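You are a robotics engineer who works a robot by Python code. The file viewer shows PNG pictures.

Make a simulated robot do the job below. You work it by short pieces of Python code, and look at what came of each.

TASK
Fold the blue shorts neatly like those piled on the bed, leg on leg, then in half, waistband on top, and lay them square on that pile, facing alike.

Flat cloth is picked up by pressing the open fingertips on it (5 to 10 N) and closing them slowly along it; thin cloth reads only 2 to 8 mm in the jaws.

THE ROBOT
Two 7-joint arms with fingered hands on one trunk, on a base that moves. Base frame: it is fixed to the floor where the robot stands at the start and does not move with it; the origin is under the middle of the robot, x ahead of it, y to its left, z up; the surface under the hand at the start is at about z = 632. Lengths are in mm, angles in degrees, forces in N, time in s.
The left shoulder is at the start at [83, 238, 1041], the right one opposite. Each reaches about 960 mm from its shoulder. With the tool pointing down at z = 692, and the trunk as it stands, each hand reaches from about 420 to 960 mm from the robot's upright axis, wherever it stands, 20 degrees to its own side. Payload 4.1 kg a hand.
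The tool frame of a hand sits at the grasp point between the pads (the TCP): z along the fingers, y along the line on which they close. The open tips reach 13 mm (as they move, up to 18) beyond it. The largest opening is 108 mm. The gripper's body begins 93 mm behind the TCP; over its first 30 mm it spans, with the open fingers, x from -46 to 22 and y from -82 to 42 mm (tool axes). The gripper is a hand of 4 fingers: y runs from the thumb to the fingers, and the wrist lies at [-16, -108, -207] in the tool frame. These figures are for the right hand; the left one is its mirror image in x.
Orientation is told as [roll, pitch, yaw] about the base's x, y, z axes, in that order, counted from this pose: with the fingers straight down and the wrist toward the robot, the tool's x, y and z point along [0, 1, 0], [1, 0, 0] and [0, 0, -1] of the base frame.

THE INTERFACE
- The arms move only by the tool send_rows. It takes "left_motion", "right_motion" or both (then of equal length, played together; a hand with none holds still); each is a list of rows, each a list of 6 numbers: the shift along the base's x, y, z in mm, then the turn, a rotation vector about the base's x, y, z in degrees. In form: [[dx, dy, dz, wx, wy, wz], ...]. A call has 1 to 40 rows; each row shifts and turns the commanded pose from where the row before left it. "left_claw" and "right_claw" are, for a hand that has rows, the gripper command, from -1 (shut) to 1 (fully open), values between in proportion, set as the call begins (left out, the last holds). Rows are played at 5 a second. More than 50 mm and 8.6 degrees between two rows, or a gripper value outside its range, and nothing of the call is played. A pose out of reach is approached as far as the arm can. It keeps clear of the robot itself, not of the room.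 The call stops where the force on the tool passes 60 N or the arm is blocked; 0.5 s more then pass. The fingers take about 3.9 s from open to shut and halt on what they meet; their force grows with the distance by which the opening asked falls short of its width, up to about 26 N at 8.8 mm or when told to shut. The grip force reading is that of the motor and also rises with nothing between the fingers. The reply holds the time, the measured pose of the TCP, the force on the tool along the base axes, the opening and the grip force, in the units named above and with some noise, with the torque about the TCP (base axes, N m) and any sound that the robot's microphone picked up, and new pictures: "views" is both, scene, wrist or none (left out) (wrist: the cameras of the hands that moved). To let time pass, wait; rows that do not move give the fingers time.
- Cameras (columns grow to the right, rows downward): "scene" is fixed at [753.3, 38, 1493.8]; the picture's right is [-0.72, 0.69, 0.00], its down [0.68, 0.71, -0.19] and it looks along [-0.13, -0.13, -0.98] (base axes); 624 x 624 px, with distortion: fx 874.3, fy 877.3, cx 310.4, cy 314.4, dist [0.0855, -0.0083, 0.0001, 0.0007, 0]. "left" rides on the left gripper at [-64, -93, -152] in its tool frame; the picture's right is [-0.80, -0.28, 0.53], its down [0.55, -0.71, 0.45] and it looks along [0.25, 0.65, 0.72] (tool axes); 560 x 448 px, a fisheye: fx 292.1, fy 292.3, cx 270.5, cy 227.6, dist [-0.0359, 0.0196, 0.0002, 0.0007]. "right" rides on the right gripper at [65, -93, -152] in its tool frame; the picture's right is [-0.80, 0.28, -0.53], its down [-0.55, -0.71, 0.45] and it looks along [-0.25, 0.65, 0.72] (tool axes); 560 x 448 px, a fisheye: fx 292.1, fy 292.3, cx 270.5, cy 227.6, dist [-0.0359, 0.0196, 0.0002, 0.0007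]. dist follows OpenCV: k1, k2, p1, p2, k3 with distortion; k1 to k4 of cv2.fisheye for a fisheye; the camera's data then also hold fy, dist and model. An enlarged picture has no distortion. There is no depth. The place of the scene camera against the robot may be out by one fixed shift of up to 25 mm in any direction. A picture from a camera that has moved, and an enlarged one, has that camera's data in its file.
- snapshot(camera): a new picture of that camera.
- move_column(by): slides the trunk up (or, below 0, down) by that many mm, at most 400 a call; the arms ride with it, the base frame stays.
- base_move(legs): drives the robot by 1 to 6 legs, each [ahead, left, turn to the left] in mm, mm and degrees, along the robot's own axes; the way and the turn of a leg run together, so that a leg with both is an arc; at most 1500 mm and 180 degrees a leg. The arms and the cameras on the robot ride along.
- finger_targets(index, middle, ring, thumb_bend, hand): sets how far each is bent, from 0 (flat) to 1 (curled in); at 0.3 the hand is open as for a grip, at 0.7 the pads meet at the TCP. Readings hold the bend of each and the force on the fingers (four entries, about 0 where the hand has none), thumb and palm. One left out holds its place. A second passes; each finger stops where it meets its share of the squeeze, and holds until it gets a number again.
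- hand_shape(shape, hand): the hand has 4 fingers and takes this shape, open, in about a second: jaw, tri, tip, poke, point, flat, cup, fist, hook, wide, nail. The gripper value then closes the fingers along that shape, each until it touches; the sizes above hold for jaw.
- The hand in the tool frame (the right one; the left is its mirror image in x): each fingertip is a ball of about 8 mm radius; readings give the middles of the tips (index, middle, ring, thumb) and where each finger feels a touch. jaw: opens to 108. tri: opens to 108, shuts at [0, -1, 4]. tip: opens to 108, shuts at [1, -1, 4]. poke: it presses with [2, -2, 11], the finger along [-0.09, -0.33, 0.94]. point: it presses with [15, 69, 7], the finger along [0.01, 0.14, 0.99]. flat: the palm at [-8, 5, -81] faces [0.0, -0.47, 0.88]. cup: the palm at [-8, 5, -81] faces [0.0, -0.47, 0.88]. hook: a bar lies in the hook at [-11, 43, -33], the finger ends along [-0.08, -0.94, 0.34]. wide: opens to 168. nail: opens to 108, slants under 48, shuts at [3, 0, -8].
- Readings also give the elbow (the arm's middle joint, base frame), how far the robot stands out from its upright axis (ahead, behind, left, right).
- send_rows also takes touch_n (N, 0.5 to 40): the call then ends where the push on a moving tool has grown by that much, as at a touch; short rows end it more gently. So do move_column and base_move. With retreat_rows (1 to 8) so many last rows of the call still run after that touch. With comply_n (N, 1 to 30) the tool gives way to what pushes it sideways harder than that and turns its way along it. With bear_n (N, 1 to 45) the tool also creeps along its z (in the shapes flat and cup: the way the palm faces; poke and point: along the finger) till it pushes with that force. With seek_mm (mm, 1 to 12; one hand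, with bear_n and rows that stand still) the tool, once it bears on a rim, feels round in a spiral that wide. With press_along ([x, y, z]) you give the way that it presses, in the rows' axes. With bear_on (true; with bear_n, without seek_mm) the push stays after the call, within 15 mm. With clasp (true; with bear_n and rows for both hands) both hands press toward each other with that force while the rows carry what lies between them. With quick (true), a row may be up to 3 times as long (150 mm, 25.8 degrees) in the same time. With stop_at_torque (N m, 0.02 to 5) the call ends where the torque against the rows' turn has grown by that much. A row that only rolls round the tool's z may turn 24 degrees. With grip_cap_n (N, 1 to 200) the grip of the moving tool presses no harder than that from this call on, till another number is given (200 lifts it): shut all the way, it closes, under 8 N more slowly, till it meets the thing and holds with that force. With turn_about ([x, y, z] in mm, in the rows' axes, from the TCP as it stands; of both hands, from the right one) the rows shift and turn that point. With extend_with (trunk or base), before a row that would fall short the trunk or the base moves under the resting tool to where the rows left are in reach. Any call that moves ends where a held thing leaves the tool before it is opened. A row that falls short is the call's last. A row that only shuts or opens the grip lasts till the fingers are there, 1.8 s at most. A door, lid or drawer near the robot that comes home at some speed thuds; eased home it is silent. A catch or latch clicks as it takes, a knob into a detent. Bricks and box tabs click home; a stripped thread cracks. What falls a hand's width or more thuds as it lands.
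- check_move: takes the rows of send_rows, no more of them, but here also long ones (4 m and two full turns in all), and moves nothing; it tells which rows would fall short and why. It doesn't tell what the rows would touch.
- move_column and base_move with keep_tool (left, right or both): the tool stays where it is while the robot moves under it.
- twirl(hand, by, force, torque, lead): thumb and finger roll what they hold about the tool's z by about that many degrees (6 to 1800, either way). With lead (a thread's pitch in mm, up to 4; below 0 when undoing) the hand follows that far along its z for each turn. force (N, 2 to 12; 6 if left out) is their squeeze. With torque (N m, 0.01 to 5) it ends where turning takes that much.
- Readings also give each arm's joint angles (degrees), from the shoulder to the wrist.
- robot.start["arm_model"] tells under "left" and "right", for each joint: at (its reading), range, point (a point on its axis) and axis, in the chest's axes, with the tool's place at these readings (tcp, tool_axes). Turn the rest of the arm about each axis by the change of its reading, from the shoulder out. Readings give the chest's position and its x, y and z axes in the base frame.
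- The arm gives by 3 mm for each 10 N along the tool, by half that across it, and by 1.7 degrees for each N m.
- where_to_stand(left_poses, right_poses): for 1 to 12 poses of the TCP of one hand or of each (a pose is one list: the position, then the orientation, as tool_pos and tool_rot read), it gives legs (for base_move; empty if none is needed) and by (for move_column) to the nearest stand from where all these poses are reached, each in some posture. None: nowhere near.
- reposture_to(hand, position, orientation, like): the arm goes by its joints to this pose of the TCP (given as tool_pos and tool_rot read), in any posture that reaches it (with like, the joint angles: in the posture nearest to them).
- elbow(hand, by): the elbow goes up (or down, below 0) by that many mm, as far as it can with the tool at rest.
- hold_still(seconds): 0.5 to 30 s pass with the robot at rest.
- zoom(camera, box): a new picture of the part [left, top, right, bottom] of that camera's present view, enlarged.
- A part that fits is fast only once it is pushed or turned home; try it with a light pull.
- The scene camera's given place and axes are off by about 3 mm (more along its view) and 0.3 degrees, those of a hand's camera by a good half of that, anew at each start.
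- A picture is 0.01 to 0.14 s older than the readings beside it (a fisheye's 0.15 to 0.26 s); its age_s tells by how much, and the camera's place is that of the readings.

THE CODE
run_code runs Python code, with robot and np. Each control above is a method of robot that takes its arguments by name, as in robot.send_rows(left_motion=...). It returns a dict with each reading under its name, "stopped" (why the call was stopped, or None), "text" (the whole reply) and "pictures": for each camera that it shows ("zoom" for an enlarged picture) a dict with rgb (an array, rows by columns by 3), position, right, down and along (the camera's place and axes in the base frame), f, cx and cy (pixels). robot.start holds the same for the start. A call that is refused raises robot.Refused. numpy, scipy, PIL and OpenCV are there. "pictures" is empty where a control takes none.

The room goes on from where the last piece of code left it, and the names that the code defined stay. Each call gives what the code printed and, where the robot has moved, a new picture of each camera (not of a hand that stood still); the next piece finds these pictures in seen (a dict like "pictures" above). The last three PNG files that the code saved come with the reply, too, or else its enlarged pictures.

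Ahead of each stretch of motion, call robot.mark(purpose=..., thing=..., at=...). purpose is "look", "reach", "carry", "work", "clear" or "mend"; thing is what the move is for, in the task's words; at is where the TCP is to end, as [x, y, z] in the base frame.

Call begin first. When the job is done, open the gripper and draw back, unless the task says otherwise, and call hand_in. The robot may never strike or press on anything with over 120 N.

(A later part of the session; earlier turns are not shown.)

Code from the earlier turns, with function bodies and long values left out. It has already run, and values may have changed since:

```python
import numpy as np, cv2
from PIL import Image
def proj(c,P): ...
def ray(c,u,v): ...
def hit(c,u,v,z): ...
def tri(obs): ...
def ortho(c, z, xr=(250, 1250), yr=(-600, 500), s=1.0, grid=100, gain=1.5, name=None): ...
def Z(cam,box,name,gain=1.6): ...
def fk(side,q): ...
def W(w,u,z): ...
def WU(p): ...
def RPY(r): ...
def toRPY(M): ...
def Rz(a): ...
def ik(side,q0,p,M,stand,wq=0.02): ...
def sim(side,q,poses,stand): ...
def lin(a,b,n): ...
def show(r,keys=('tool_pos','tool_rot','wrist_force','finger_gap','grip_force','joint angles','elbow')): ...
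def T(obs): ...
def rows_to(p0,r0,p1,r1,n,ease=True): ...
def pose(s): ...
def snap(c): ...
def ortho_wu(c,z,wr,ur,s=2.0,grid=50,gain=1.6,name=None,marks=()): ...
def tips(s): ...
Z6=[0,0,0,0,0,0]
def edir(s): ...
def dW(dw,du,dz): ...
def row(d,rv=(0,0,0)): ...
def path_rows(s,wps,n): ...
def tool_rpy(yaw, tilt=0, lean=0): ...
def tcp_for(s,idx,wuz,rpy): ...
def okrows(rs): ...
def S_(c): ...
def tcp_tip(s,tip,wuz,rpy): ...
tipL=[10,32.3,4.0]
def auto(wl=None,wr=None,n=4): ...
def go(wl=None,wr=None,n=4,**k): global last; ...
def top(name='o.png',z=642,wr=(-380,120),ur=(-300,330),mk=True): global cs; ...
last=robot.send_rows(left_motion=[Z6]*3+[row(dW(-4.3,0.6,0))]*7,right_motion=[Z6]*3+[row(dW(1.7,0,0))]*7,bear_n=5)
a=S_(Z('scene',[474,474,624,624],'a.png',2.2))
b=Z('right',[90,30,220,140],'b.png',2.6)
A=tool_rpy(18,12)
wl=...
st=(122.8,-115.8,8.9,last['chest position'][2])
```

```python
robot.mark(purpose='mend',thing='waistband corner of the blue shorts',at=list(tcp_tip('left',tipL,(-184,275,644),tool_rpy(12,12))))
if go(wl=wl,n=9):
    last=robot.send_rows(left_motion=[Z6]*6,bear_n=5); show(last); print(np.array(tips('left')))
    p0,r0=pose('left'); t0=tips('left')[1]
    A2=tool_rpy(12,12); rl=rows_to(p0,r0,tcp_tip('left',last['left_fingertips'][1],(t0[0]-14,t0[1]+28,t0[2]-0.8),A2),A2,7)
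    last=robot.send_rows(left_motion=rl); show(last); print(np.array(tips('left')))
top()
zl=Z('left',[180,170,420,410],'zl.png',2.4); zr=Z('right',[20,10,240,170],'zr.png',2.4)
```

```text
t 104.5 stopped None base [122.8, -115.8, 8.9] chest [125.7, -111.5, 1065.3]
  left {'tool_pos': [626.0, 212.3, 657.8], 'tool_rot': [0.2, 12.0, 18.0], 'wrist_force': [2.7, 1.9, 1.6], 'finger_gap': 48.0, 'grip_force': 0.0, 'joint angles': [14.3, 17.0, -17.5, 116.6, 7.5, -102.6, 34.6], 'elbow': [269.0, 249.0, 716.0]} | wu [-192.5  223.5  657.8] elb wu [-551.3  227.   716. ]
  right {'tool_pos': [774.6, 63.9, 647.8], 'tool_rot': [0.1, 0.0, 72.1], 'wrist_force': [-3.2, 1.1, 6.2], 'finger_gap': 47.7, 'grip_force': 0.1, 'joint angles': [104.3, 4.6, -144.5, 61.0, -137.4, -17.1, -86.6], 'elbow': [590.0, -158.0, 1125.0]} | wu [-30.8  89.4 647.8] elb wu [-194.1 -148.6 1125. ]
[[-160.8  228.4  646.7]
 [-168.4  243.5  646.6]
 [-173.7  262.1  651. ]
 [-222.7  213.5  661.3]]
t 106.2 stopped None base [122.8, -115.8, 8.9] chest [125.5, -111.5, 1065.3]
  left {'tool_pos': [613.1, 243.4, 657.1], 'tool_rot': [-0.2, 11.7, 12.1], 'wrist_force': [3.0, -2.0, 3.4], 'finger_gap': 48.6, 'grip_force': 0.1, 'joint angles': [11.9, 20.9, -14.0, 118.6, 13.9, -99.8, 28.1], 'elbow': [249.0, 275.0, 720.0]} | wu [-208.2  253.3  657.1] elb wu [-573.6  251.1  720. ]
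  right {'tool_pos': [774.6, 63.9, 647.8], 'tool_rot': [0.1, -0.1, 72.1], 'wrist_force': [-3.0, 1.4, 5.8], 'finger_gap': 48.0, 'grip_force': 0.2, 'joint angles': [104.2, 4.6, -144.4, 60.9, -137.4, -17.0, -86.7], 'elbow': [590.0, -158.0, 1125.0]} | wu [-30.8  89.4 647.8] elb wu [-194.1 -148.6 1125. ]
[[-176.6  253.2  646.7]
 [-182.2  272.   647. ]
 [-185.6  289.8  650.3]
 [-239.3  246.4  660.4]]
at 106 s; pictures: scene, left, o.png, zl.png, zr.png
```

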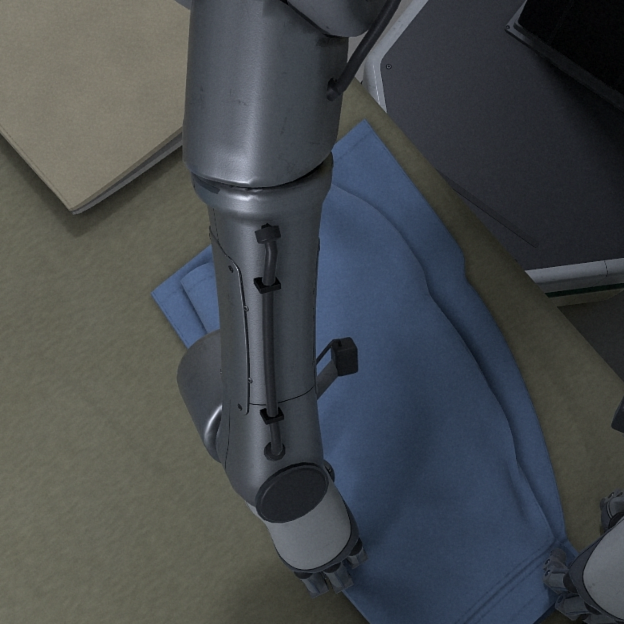

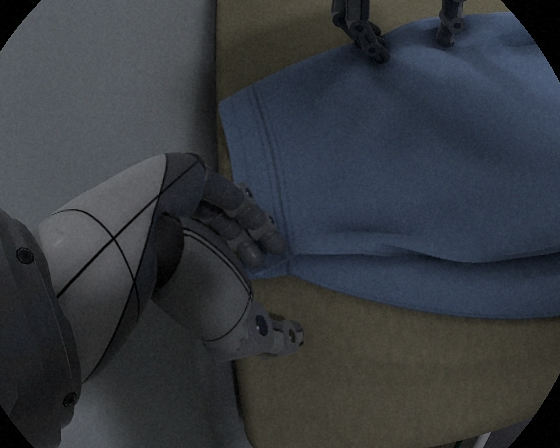

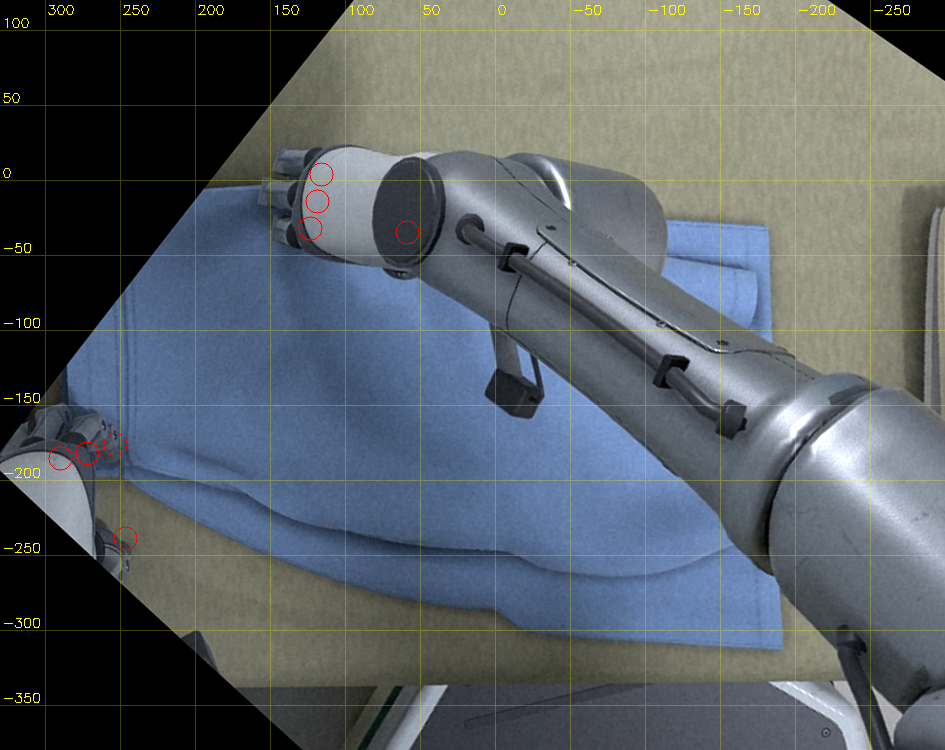

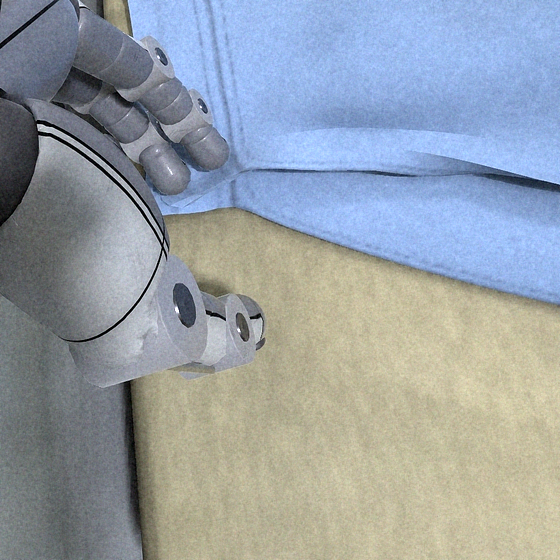

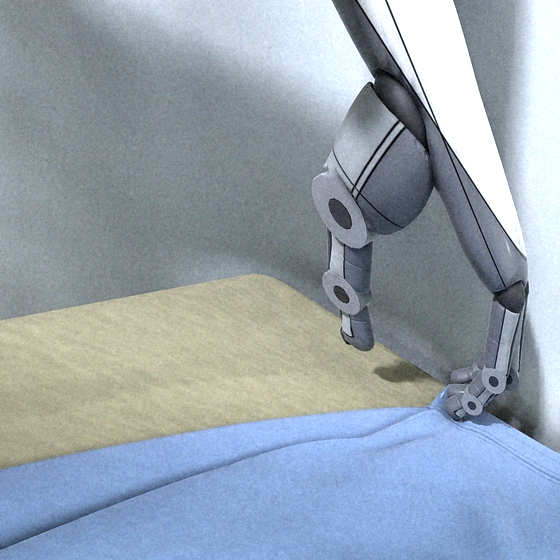

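```python
A=tool_rpy(-12,12); B=tool_rpy(78,0,-8)
thRo=[-3.4,-32.4,3.1]
pB=tcp_tip('right',thRo,(-66,-140,668),B); print(WU(pB),[WU(pB+RPY(B)@np.array(t)) for t in last['right_fingertips']])
wl=[(tcp_tip('left',tipL,(-186,255,692),tool_rpy(10,12)),tool_rpy(10,12)),(tcp_tip('left',tipL,(-222,90,712),tool_rpy(0,12)),tool_rpy(0,12)),(tcp_tip('left',tipL,(-246,-66,706),tool_rpy(-10,12)),tool_rpy(-10,12)),(tcp_tip('left',tipL,(-250,-90,678),A),A)]
wr=[(W(-34,76,694),tool_rpy(73,0,-2)),(W(-46,-10,712),tool_rpy(75,0,-4)),(W(-56,-92,706),tool_rpy(77,0,-7)),(pB+np.array([0,0,12]),B)]
robot.mark(purpose='mend',thing='hem of the blue shorts',at=list(pB))
go(wl,wr,n=12); show(last); print(np.array(tips('left')),np.array(tips('right')))
top()
cl=snap('left'); cr=snap('right')
a=ortho_wu(cl,652,(-330,-130),(-220,30),marks=tips('left'),gain=2.3); b=ortho_wu(cr,660,(-180,20),(-220,30),marks=tips('right'),gain=2.2)
Image.fromarray(np.hstack([a,b])).save('o2.png')
zr=Z('right',[60,180,330,448],'zr.png',2.2)
```

```text
[ -66.  -107.4  670.6] [array([-70.7, -74.2, 666. ]), array([-51.9, -76.7, 668. ]), array([-34.4, -77.5, 674.4]), array([ -66.3, -139. ,  667.9])]
t 111.1 stopped None base [122.8, -115.8, 8.9] chest [126.8, -112.9, 1065.6]
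  left {'tool_pos': [507.4, -96.7, 688.0], 'tool_rot': [0.1, 12.4, -12.0], 'wrist_force': [2.1, -0.2, 0.1], 'finger_gap': 48.6, 'grip_force': 0.0, 'joint angles': [32.7, 15.7, -70.0, 130.8, 14.7, -110.8, 67.7], 'elbow': [372.0, 222.0, 756.0]} | wu [-282.   -95.2  688. ] elb wu [-446.3  209.7  756. ]
  right {'tool_pos': [722.0, -130.7, 680.0], 'tool_rot': [-8.0, 0.3, 77.9], 'wrist_force': [0.0, 0.4, -0.2], 'finger_gap': 48.2, 'grip_force': 0.1, 'joint angles': [102.2, 40.5, -130.3, 99.0, -149.2, 2.5, -114.2], 'elbow': [617.0, -380.0, 1183.0]} | wu [ -65.2 -109.2  680. ] elb wu [-146.7 -367.1 1183. ]
[[-253.3 -108.1  677.2]
 [-250.8  -88.7  677.6]
 [-246.5  -71.   680.9]
 [-313.1  -88.7  691.7]] [[ -69.2  -76.2  674.7]
 [ -51.   -78.6  677.3]
 [ -33.6  -79.3  683.6]
 [ -65.6 -141.9  677.6]]
at 111 s; pictures: scene, right, left, o.png, o2.png, zr.png
```

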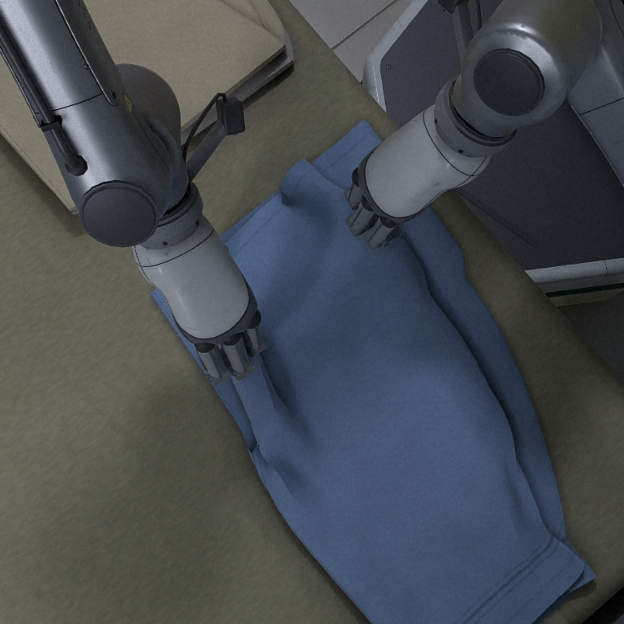

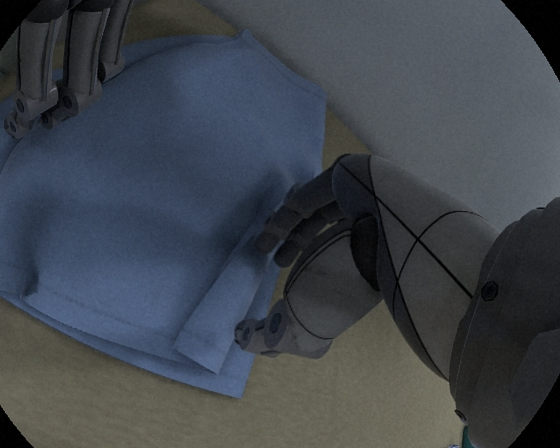

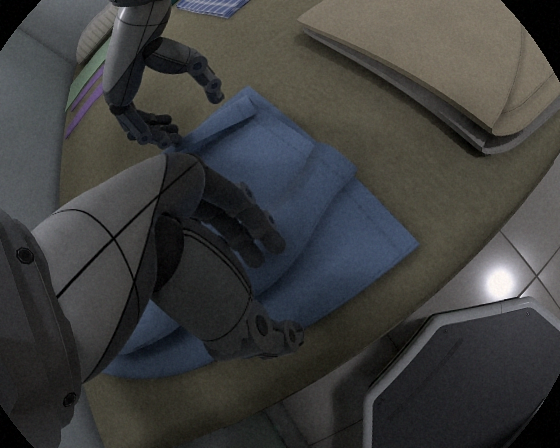

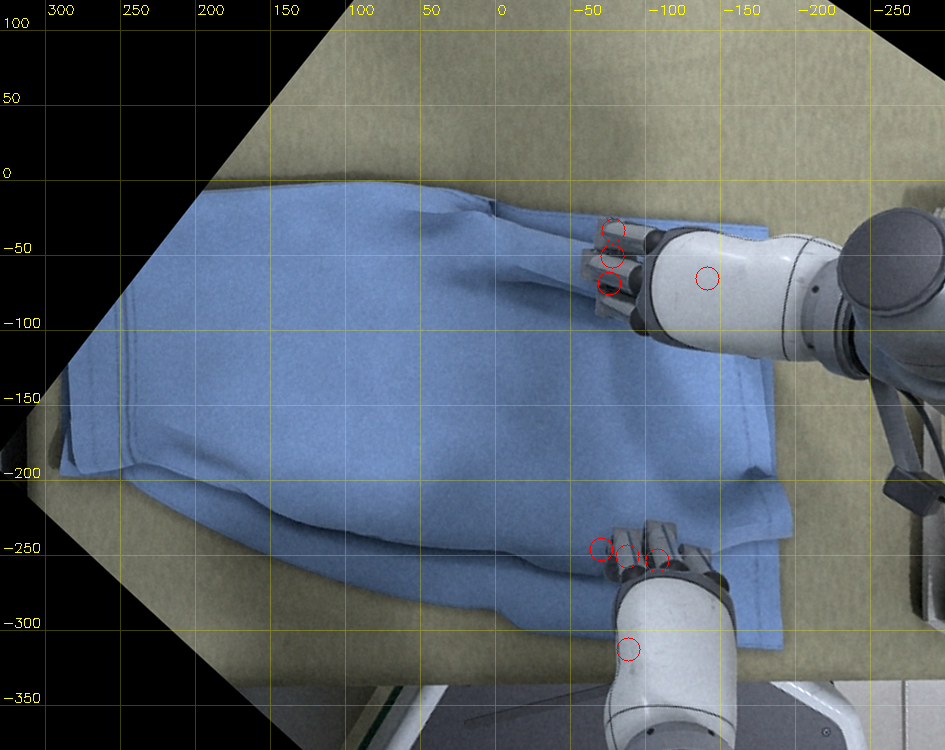

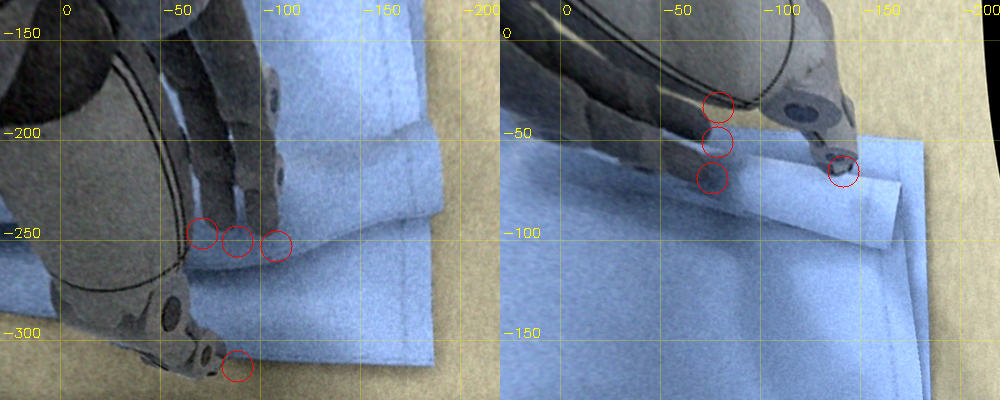

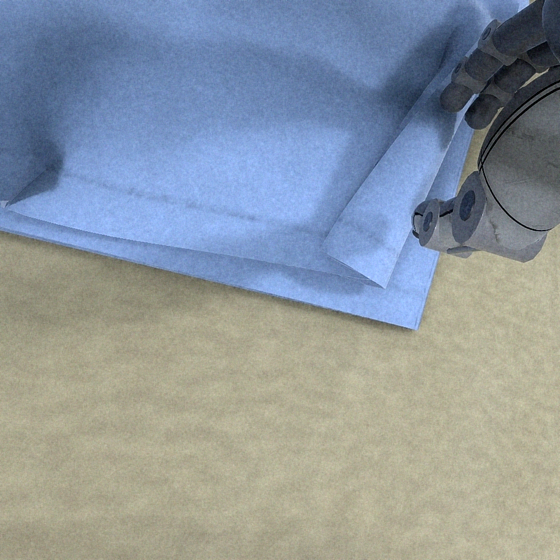

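```python
last=robot.send_rows(left_motion=[row(dW(2,0,-10)),row(dW(1,0,-12)),row(dW(0,0,-7))],right_motion=[row(dW(0,0,-9)),row(dW(0,0,-10)),row(dW(0,0,-6))])
last=robot.send_rows(left_motion=[Z6]*7,right_motion=[Z6]*7,bear_n=6); show(last); print(np.array(tips('left')),np.array(tips('right')))
zl=Z('left',[180,100,440,360],'zl.png',2.3); zr=Z('right',[130,190,350,410],'zr.png',2.3)
```

```text
t 114.2 stopped None base [122.8, -115.8, 8.9] chest [125.8, -113.1, 1065.7]
  left {'tool_pos': [509.4, -97.3, 654.1], 'tool_rot': [0.1, 11.9, -12.0], 'wrist_force': [3.0, 1.4, 4.5], 'finger_gap': 47.7, 'grip_force': 0.1, 'joint angles': [30.5, 17.0, -72.4, 127.0, 11.4, -104.8, 67.1], 'elbow': [357.0, 231.0, 749.0]} | wu [-280.   -95.6  654.1] elb wu [-462.   217.2  749. ]
  right {'tool_pos': [723.2, -129.9, 649.2], 'tool_rot': [-8.0, -0.1, 77.9], 'wrist_force': [-2.2, -0.6, 5.0], 'finger_gap': 49.1, 'grip_force': 0.0, 'joint angles': [97.1, 39.8, -127.9, 96.0, -150.9, 3.1, -115.6], 'elbow': [623.0, -384.0, 1151.0]} | wu [ -64.1 -108.3  649.2] elb wu [-140.4 -370.6 1151. ]
[[-252.1 -106.9  643.6]
 [-248.1  -89.7  643.8]
 [-244.4  -71.5  647.3]
 [-311.1  -89.1  657.5]] [[ -68.6  -75.2  643.8]
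 [ -49.9  -77.6  646.7]
 [ -32.5  -78.4  653.1]
 [ -64.5 -141.   646.6]]
at 114 s; pictures: scene, right, left, zl.png, zr.png
```

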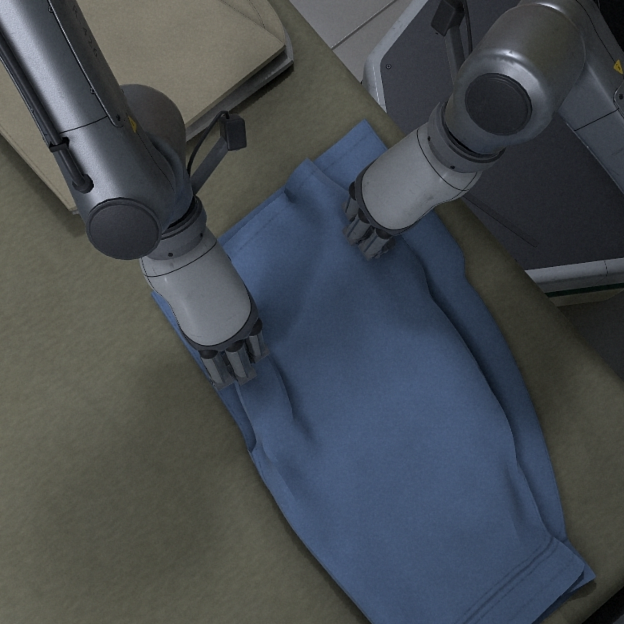

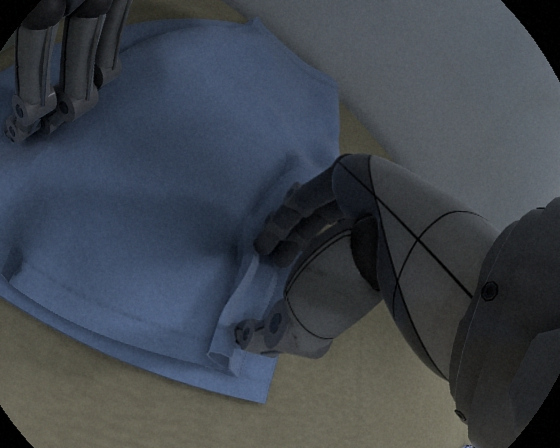

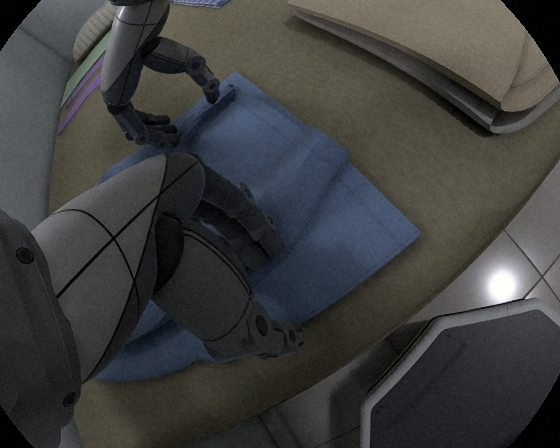

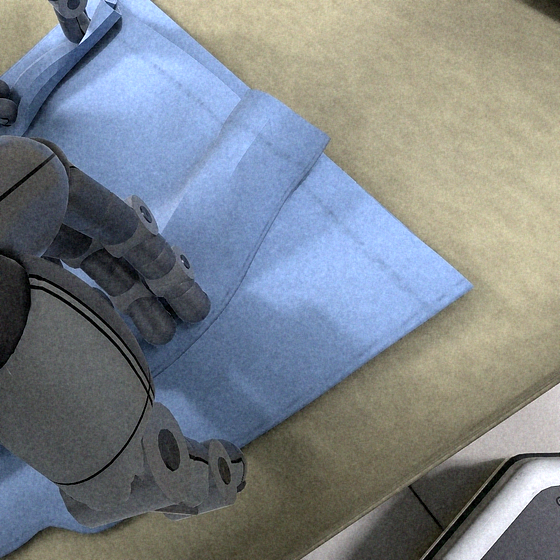

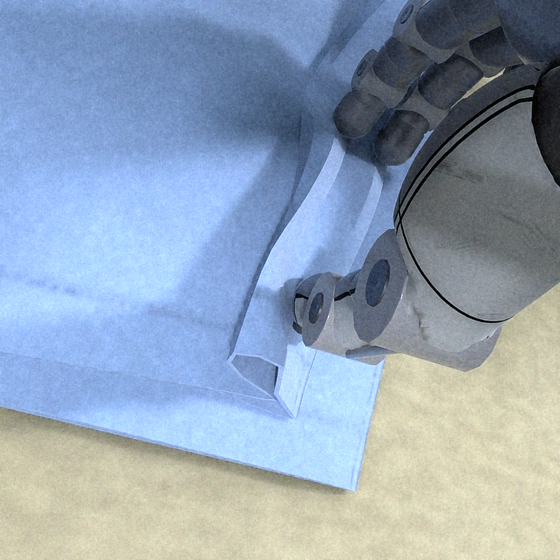

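```python
last=robot.send_rows(left_motion=[row(dW(-3,0,-0.15))]*8,right_motion=[row(dW(3.3,-0.6,-0.15))]*8); show(last); print(np.array(tips('left')),np.array(tips('right')))
top()
zl=Z('left',[180,60,440,360],'zl.png',2.3); zr=Z('right',[100,170,350,420],'zr.png',2.3)
```

```text
t 116.3 stopped None base [122.8, -115.8, 8.9] chest [126.0, -112.9, 1065.7]
  left {'tool_pos': [486.8, -94.6, 652.9], 'tool_rot': [0.2, 11.8, -12.0], 'wrist_force': [3.8, -0.7, 6.7], 'finger_gap': 48.4, 'grip_force': 0.1, 'joint angles': [28.6, 17.4, -74.6, 129.6, 8.8, -106.5, 68.0], 'elbow': [344.0, 233.0, 742.0]} | wu [-302.7  -95.   652.9] elb wu [-475.2  218.   742. ]
  right {'tool_pos': [748.7, -136.8, 648.2], 'tool_rot': [-8.0, -0.1, 78.1], 'wrist_force': [-2.7, 0.6, 3.1], 'finger_gap': 47.7, 'grip_force': 0.1, 'joint angles': [97.8, 38.4, -130.5, 91.0, -151.2, -2.0, -114.1], 'elbow': [624.0, -375.0, 1152.0]} | wu [ -38.  -112.8  648.2] elb wu [-140.2 -361.5 1152. ]
[[-273.8 -107.4  642. ]
 [-270.9  -88.8  642.4]
 [-267.1  -70.9  646.2]
 [-333.9  -88.5  656.3]] [[ -42.3  -80.   642.9]
 [ -23.9  -80.5  645. ]
 [  -6.5  -82.8  652.1]
 [ -38.3 -145.5  645.6]]
at 116 s; pictures: scene, right, left, o.png, zl.png, zr.png
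```

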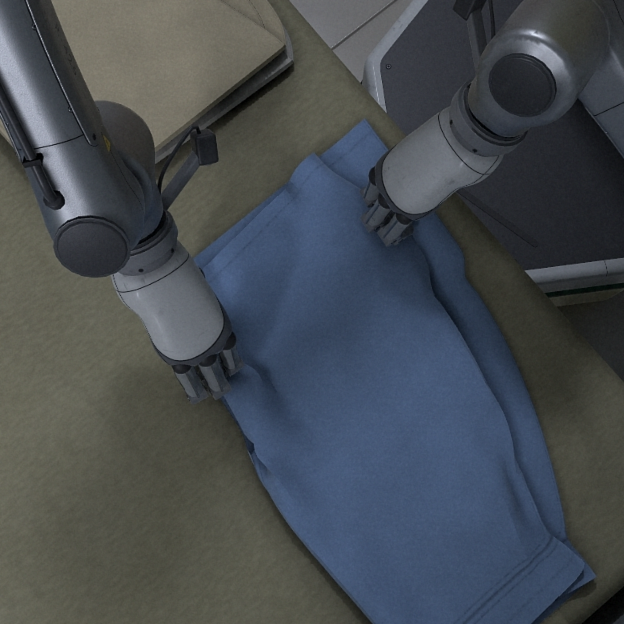

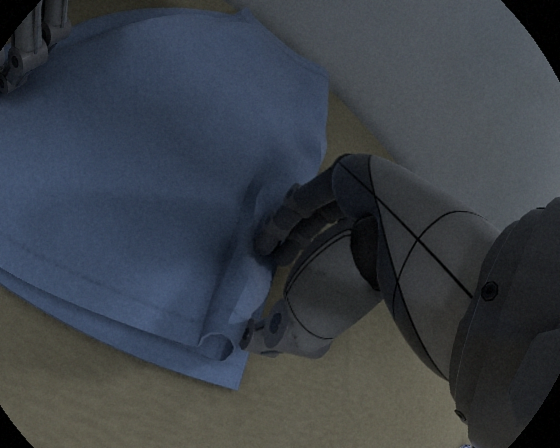

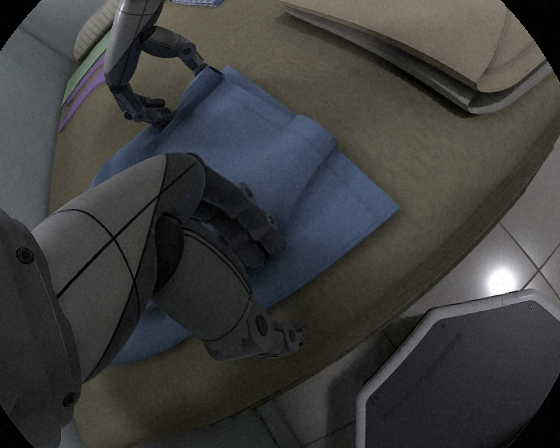

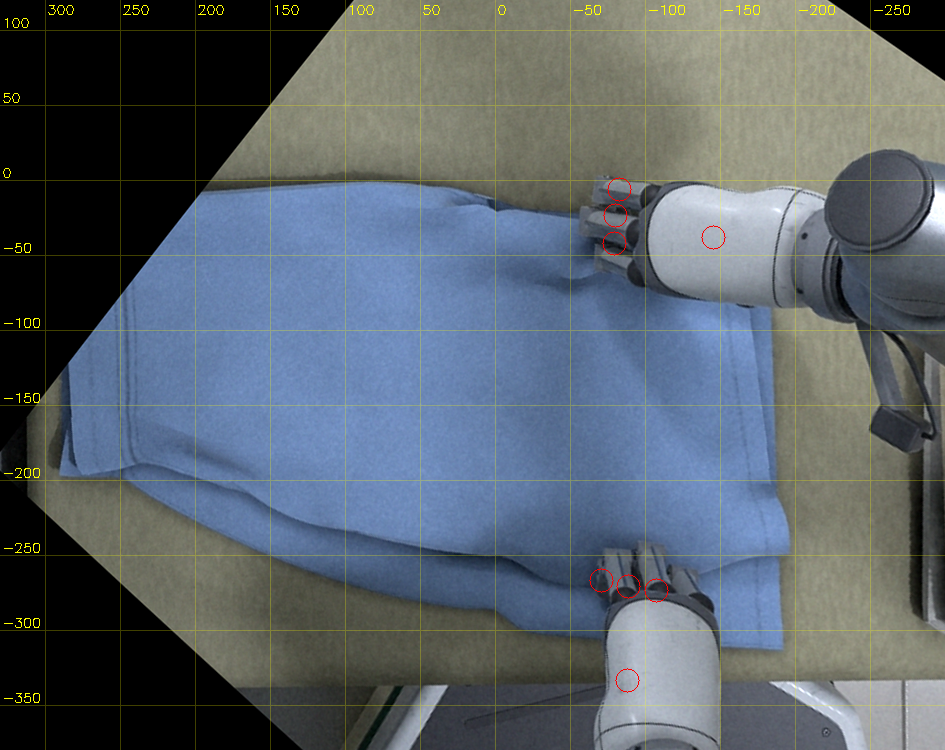

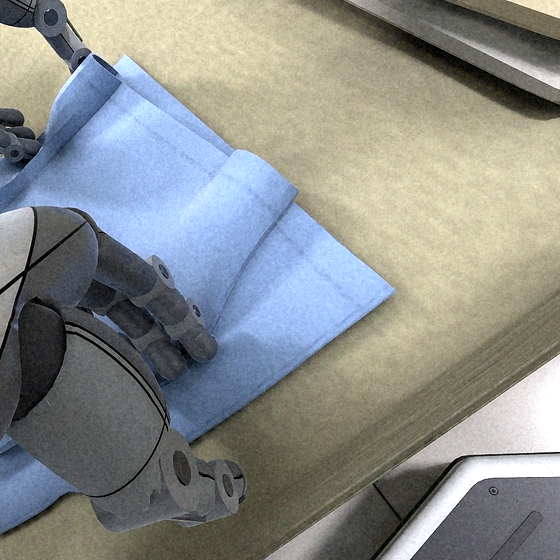

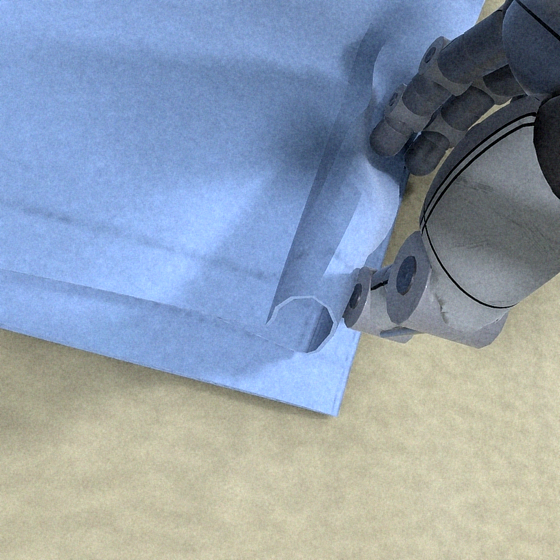

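```python
P13=dict(seen)
a=Z('right',[175,305,260,390],'a.png',2.6); b=Z('left',[170,45,260,135],'b.png',2.3); c=Z('left',[260,95,350,185],'c.png',2.3)
```

```text
at 116 s; pictures: a.png, b.png, c.png
```

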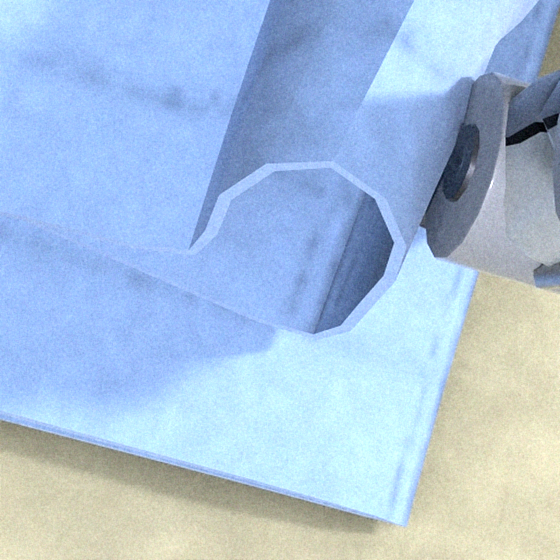

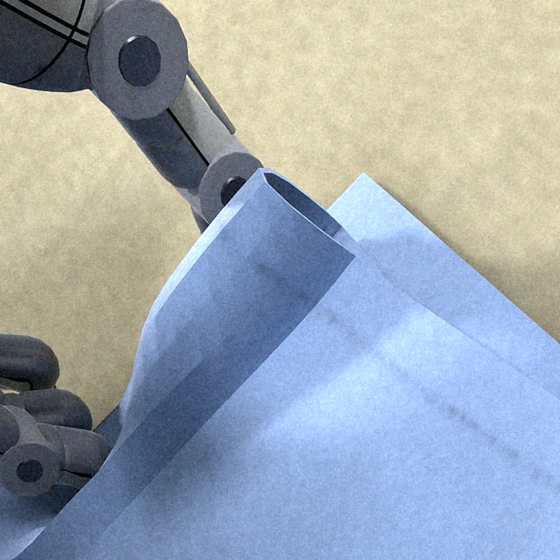

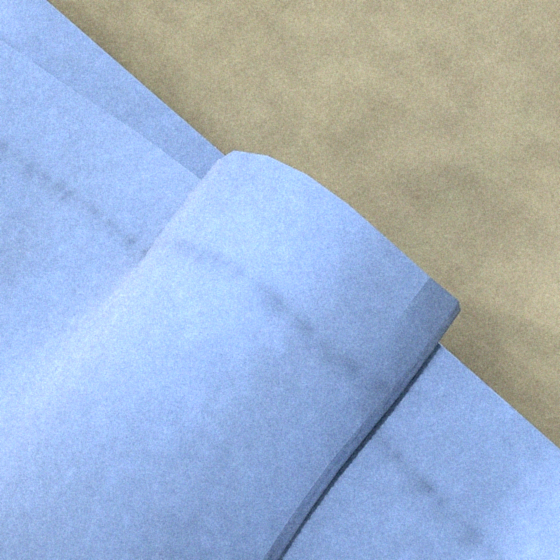

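```python
for z in (638,641): print(z,'inseam',WU(hit(a,315,332,z)),WU(hit(a,352,222,z)),'kink',WU(hit(a,190,250,z)),'lower corner',WU(hit(a,407,525,z-2)))
print('loop top',T([(a,335,163),(b,262,170)]),'kink',T([(a,190,250),(b,354,257)]))
print('outer corner',T([(c,458,305),(S_(P13['scene']),312,154)]))
```

```text
638 inseam [ -49.7 -166.9  638. ] [ -49.  -155.2  638. ] kink [ -66.5 -163.9  638. ] lower corner [ -31.2 -180.8  636. ]
641 inseam [ -51.3 -167.5  641. ] [ -50.7 -156.   641. ] kink [ -67.8 -164.5  641. ] lower corner [ -33.1 -181.1  639. ]
loop top (array([ -72.1, -160.9,  673.7]), array([0.1, 0.1])) kink (array([ -68.9, -164.9,  643.5]), array([0.1, 0.1]))
outer corner (array([-245.4, -191.7,  647.9]), array([1.5, 1.5]))
at 116 s; pictures: none, as the robot has not moved
```

```python
B=tool_rpy(78,-18,0); A=tool_rpy(-8,12)
thn=last['right_fingertips'][3]
wr=[(tcp_tip('right',thn,(-32,-138,660),tool_rpy(78,-8,-4)),tool_rpy(78,-8,-4)),(tcp_tip('right',thn,(-34,-124,660),B),B),(tcp_tip('right',thn,(-53,-122,645),B),B)]
wl=[(tcp_tip('left',tipL,(-270,-90,660),tool_rpy(-11,12)),tool_rpy(-11,12)),(tcp_tip('left',tipL,(-259,-94,660),A),A),(tcp_tip('left',tipL,(-259,-95,646),A),A)]
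if go(wl,wr,n=8):
    last=robot.send_rows(left_motion=[Z6]*5,right_motion=[Z6]*5,bear_n=6)
show(last); print(np.array(tips('left')),np.array(tips('right')))
zl=Z('left',[180,60,440,360],'zl.png',2.3); zr=Z('right',[130,200,350,420],'zr.png',2.3)
```

```text
t 119.9 stopped None base [122.8, -115.8, 8.9] chest [125.6, -113.5, 1065.7]
  left {'tool_pos': [496.5, -104.6, 654.2], 'tool_rot': [0.0, 11.9, -7.8], 'wrist_force': [1.3, -0.2, 5.4], 'finger_gap': 46.2, 'grip_force': 0.1, 'joint angles': [28.7, 14.7, -73.4, 127.1, 8.1, -108.2, 70.3], 'elbow': [347.0, 216.0, 739.0]} | wu [-292.1 -104.   654.2] elb wu [-470.6  201.4  739. ]
  right {'tool_pos': [736.9, -115.6, 656.2], 'tool_rot': [0.0, -17.4, 77.7], 'wrist_force': [-0.3, -1.6, 7.3], 'finger_gap': 48.8, 'grip_force': 0.1, 'joint angles': [85.1, 47.3, -117.9, 86.8, -143.5, -16.5, -128.9], 'elbow': [613.0, -450.0, 1093.0]} | wu [-51.8 -92.8 656.2] elb wu [-144.2 -437.2 1093. ]
[[-264.  -114.2  643. ]
 [-262.8  -95.8  643.4]
 [-258.5  -77.4  647.4]
 [-323.7  -99.9  657.6]] [[ -57.   -59.6  661.9]
 [ -38.4  -62.4  662.2]
 [ -20.   -64.5  666.1]
 [ -52.6 -122.2  643.9]]
at 120 s; pictures: scene, right, left, zl.png, zr.png
```

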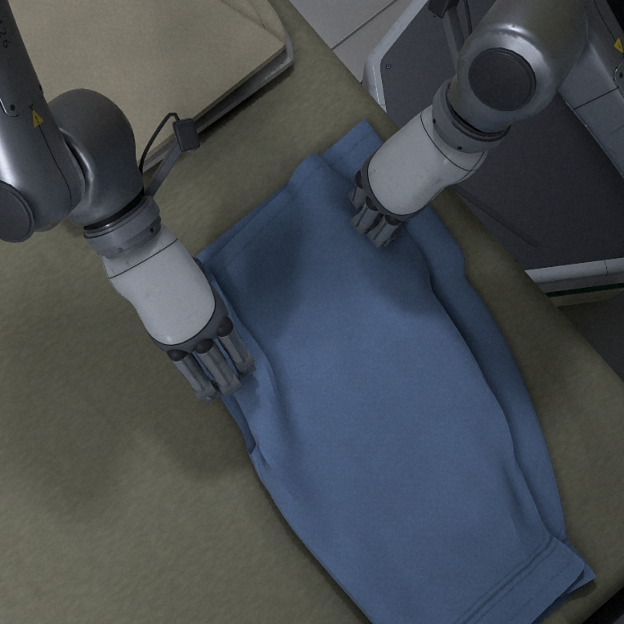

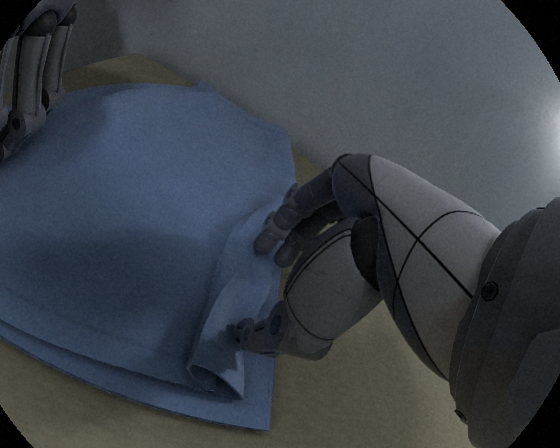

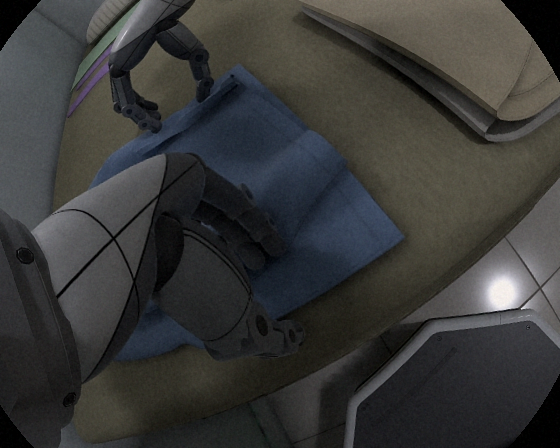

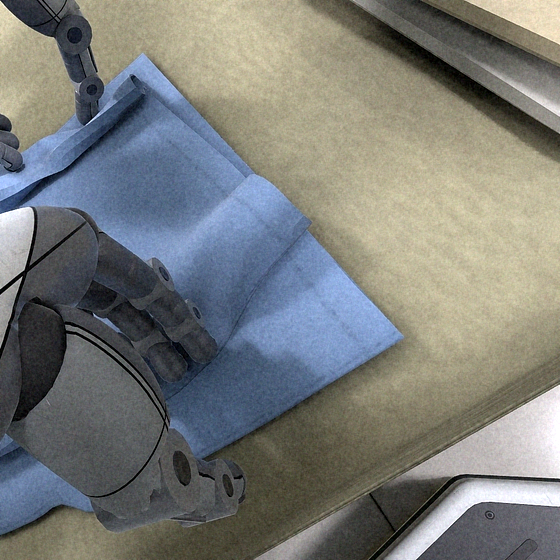

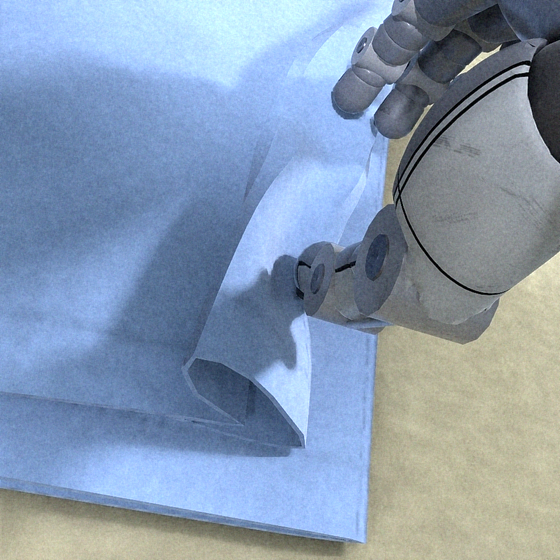

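```python
last=robot.send_rows(left_motion=[row(dW(-3.2,0,-0.15))]*8,right_motion=[row(dW(1.6,-0.4,-0.1))]*8); show(last); print(np.array(tips('left')),np.array(tips('right')))
top()
zl=Z('left',[180,60,440,360],'zl.png',2.3); zr=Z('right',[130,200,350,420],'zr.png',2.3)
```

```text
t 122.0 stopped None base [122.8, -115.8, 8.9] chest [125.8, -113.1, 1065.7]
  left {'tool_pos': [471.7, -101.5, 653.7], 'tool_rot': [-0.1, 11.8, -7.7], 'wrist_force': [5.6, 0.7, 5.2], 'finger_gap': 49.5, 'grip_force': 0.0, 'joint angles': [26.4, 15.1, -75.8, 130.0, 5.3, -110.0, 71.3], 'elbow': [332.0, 218.0, 732.0]} | wu [-317.1 -103.2  653.7] elb wu [-485.7  202.   732. ]
  right {'tool_pos': [747.9, -118.6, 656.2], 'tool_rot': [0.3, -17.5, 77.5], 'wrist_force': [-3.5, 1.6, 5.5], 'finger_gap': 48.8, 'grip_force': 0.0, 'joint angles': [85.6, 46.6, -119.0, 84.5, -144.1, -18.5, -127.2], 'elbow': [615.0, -445.0, 1094.0]} | wu [-40.5 -94.7 656.2] elb wu [-142.7 -432.  1094. ]
[[-283.7 -113.7  641. ]
 [-286.1  -94.4  643.3]
 [-283.5  -76.5  646.9]
 [-348.7  -99.1  657. ]] [[ -45.7  -61.6  662. ]
 [ -27.   -64.4  662.2]
 [  -8.6  -66.6  666. ]
 [ -41.5 -124.2  643.8]]
at 122 s; pictures: scene, right, left, o.png, zl.png, zr.png
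```

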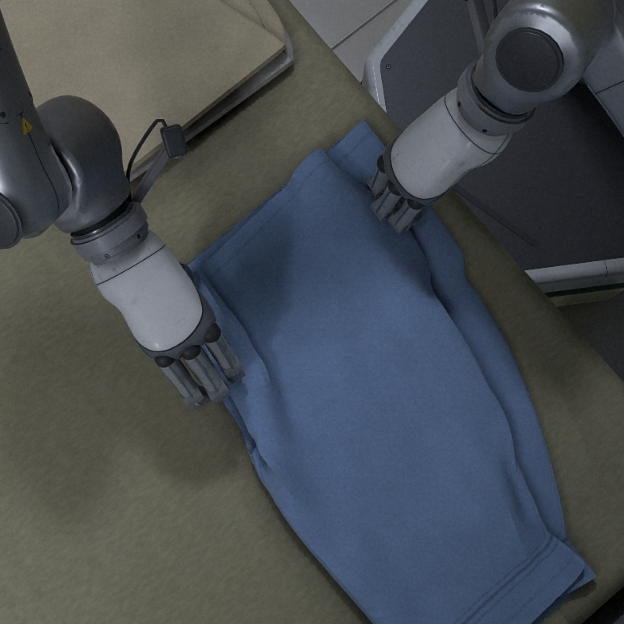

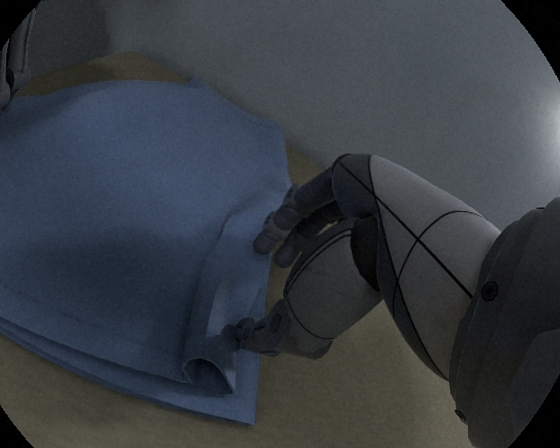

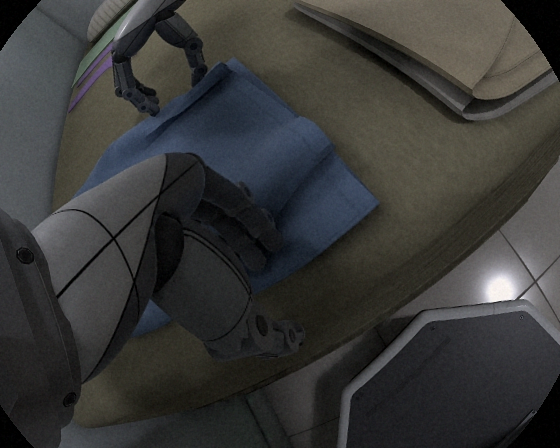

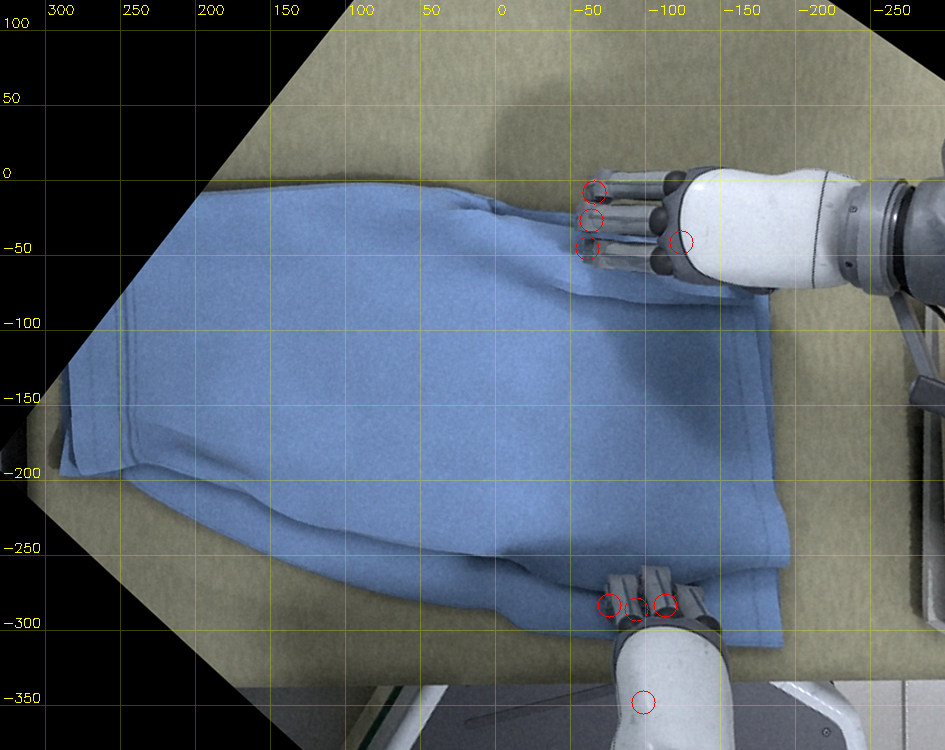

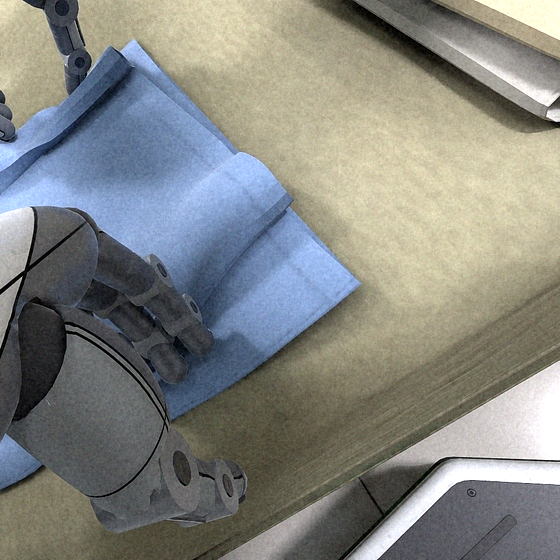

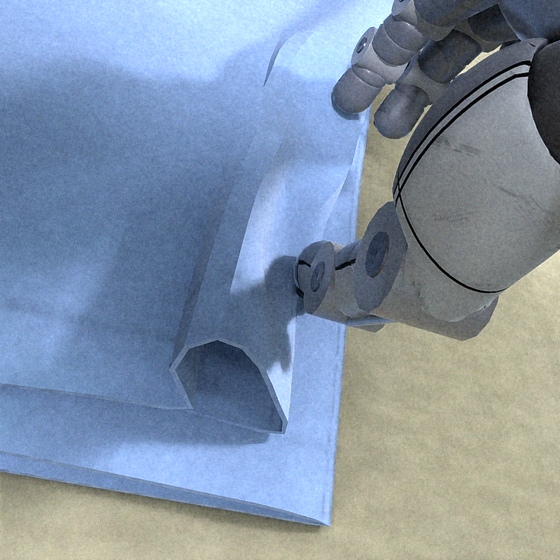

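```python
P14=dict(seen)
a=Z('right',[172,345,246,410],'a.png',3.0); b=Z('right',[175,190,275,290],'b.png',2.6); c=Z('left',[150,50,250,150],'c.png',2.8)
```

```text
at 122 s; pictures: a.png, b.png, c.png
```

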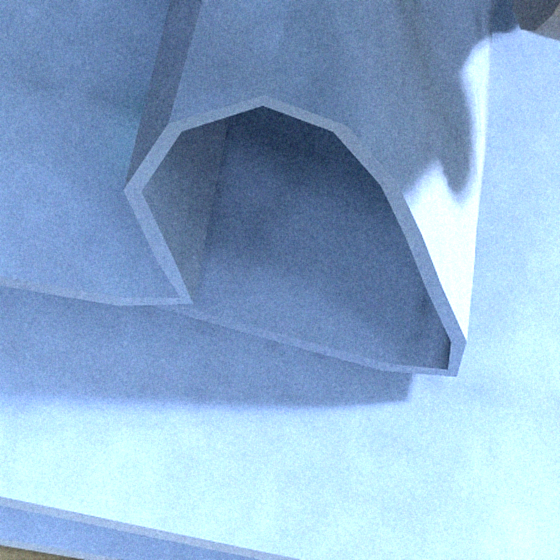

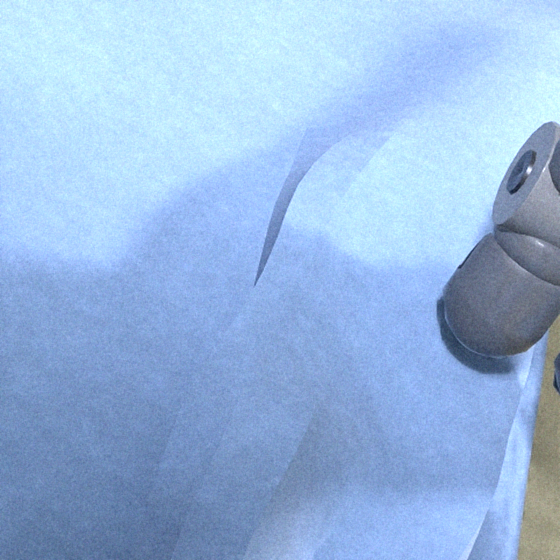

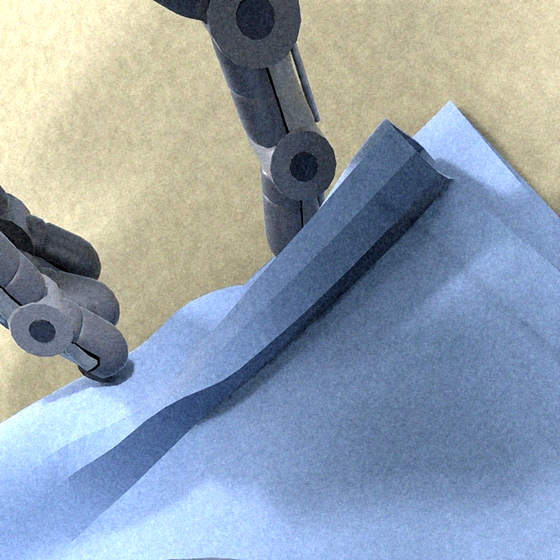

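```python
robot.mark(purpose='mend',thing='outer hem corner of the blue shorts',at=list(W(-190,-205,690)))
wl=[(W(-312,-96,692),tool_rpy(-10,10)),(W(-275,-20,720),tool_rpy(-18,4)),(W(-225,30,725),tool_rpy(-28,0))]
wr=[(W(-45,-104,702),tool_rpy(78,-18)),(W(-115,-170,712),tool_rpy(80,-22)),(W(-185,-205,692),tool_rpy(82,-25))]
go(wl,wr,n=9); show(last); top()
a=Z('right',[60,200,330,448],'a.png',2.4)
```

```text
t 124.7 stopped stopped in row 7 (left hand): the arm was blocked (forearm on something outside); the commanded pose is now the measured one base [122.9, -115.6, 8.9] chest [126.4, -113.6, 1066.6]
  left {'tool_pos': [513.2, -35.6, 716.8], 'tool_rot': [-0.6, 5.6, -17.9], 'wrist_force': [0.9, -0.3, -0.5], 'finger_gap': 48.2, 'grip_force': 0.0, 'joint angles': [27.8, 25.0, -63.9, 140.6, 12.2, -105.0, 56.7], 'elbow': [337.0, 284.0, 759.0]} | wu [-281.9  -33.8  716.8] elb wu [-486.9  268.2  759. ]
  right {'tool_pos': [676.8, -181.0, 710.3], 'tool_rot': [-1.1, -21.7, 80.2], 'wrist_force': [-0.8, 0.1, 0.2], 'finger_gap': 49.1, 'grip_force': 0.1, 'joint angles': [85.3, 64.0, -116.4, 103.7, -145.0, -17.3, -136.3], 'elbow': [565.0, -544.0, 1127.0]} | wu [-105.6 -163.4  710.3] elb wu [-183.3 -535.2 1127. ]
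at 125 s; hardest press of base, trunk or arm so far: 33 N; pictures: scene, right, left, o.png, a.png
```

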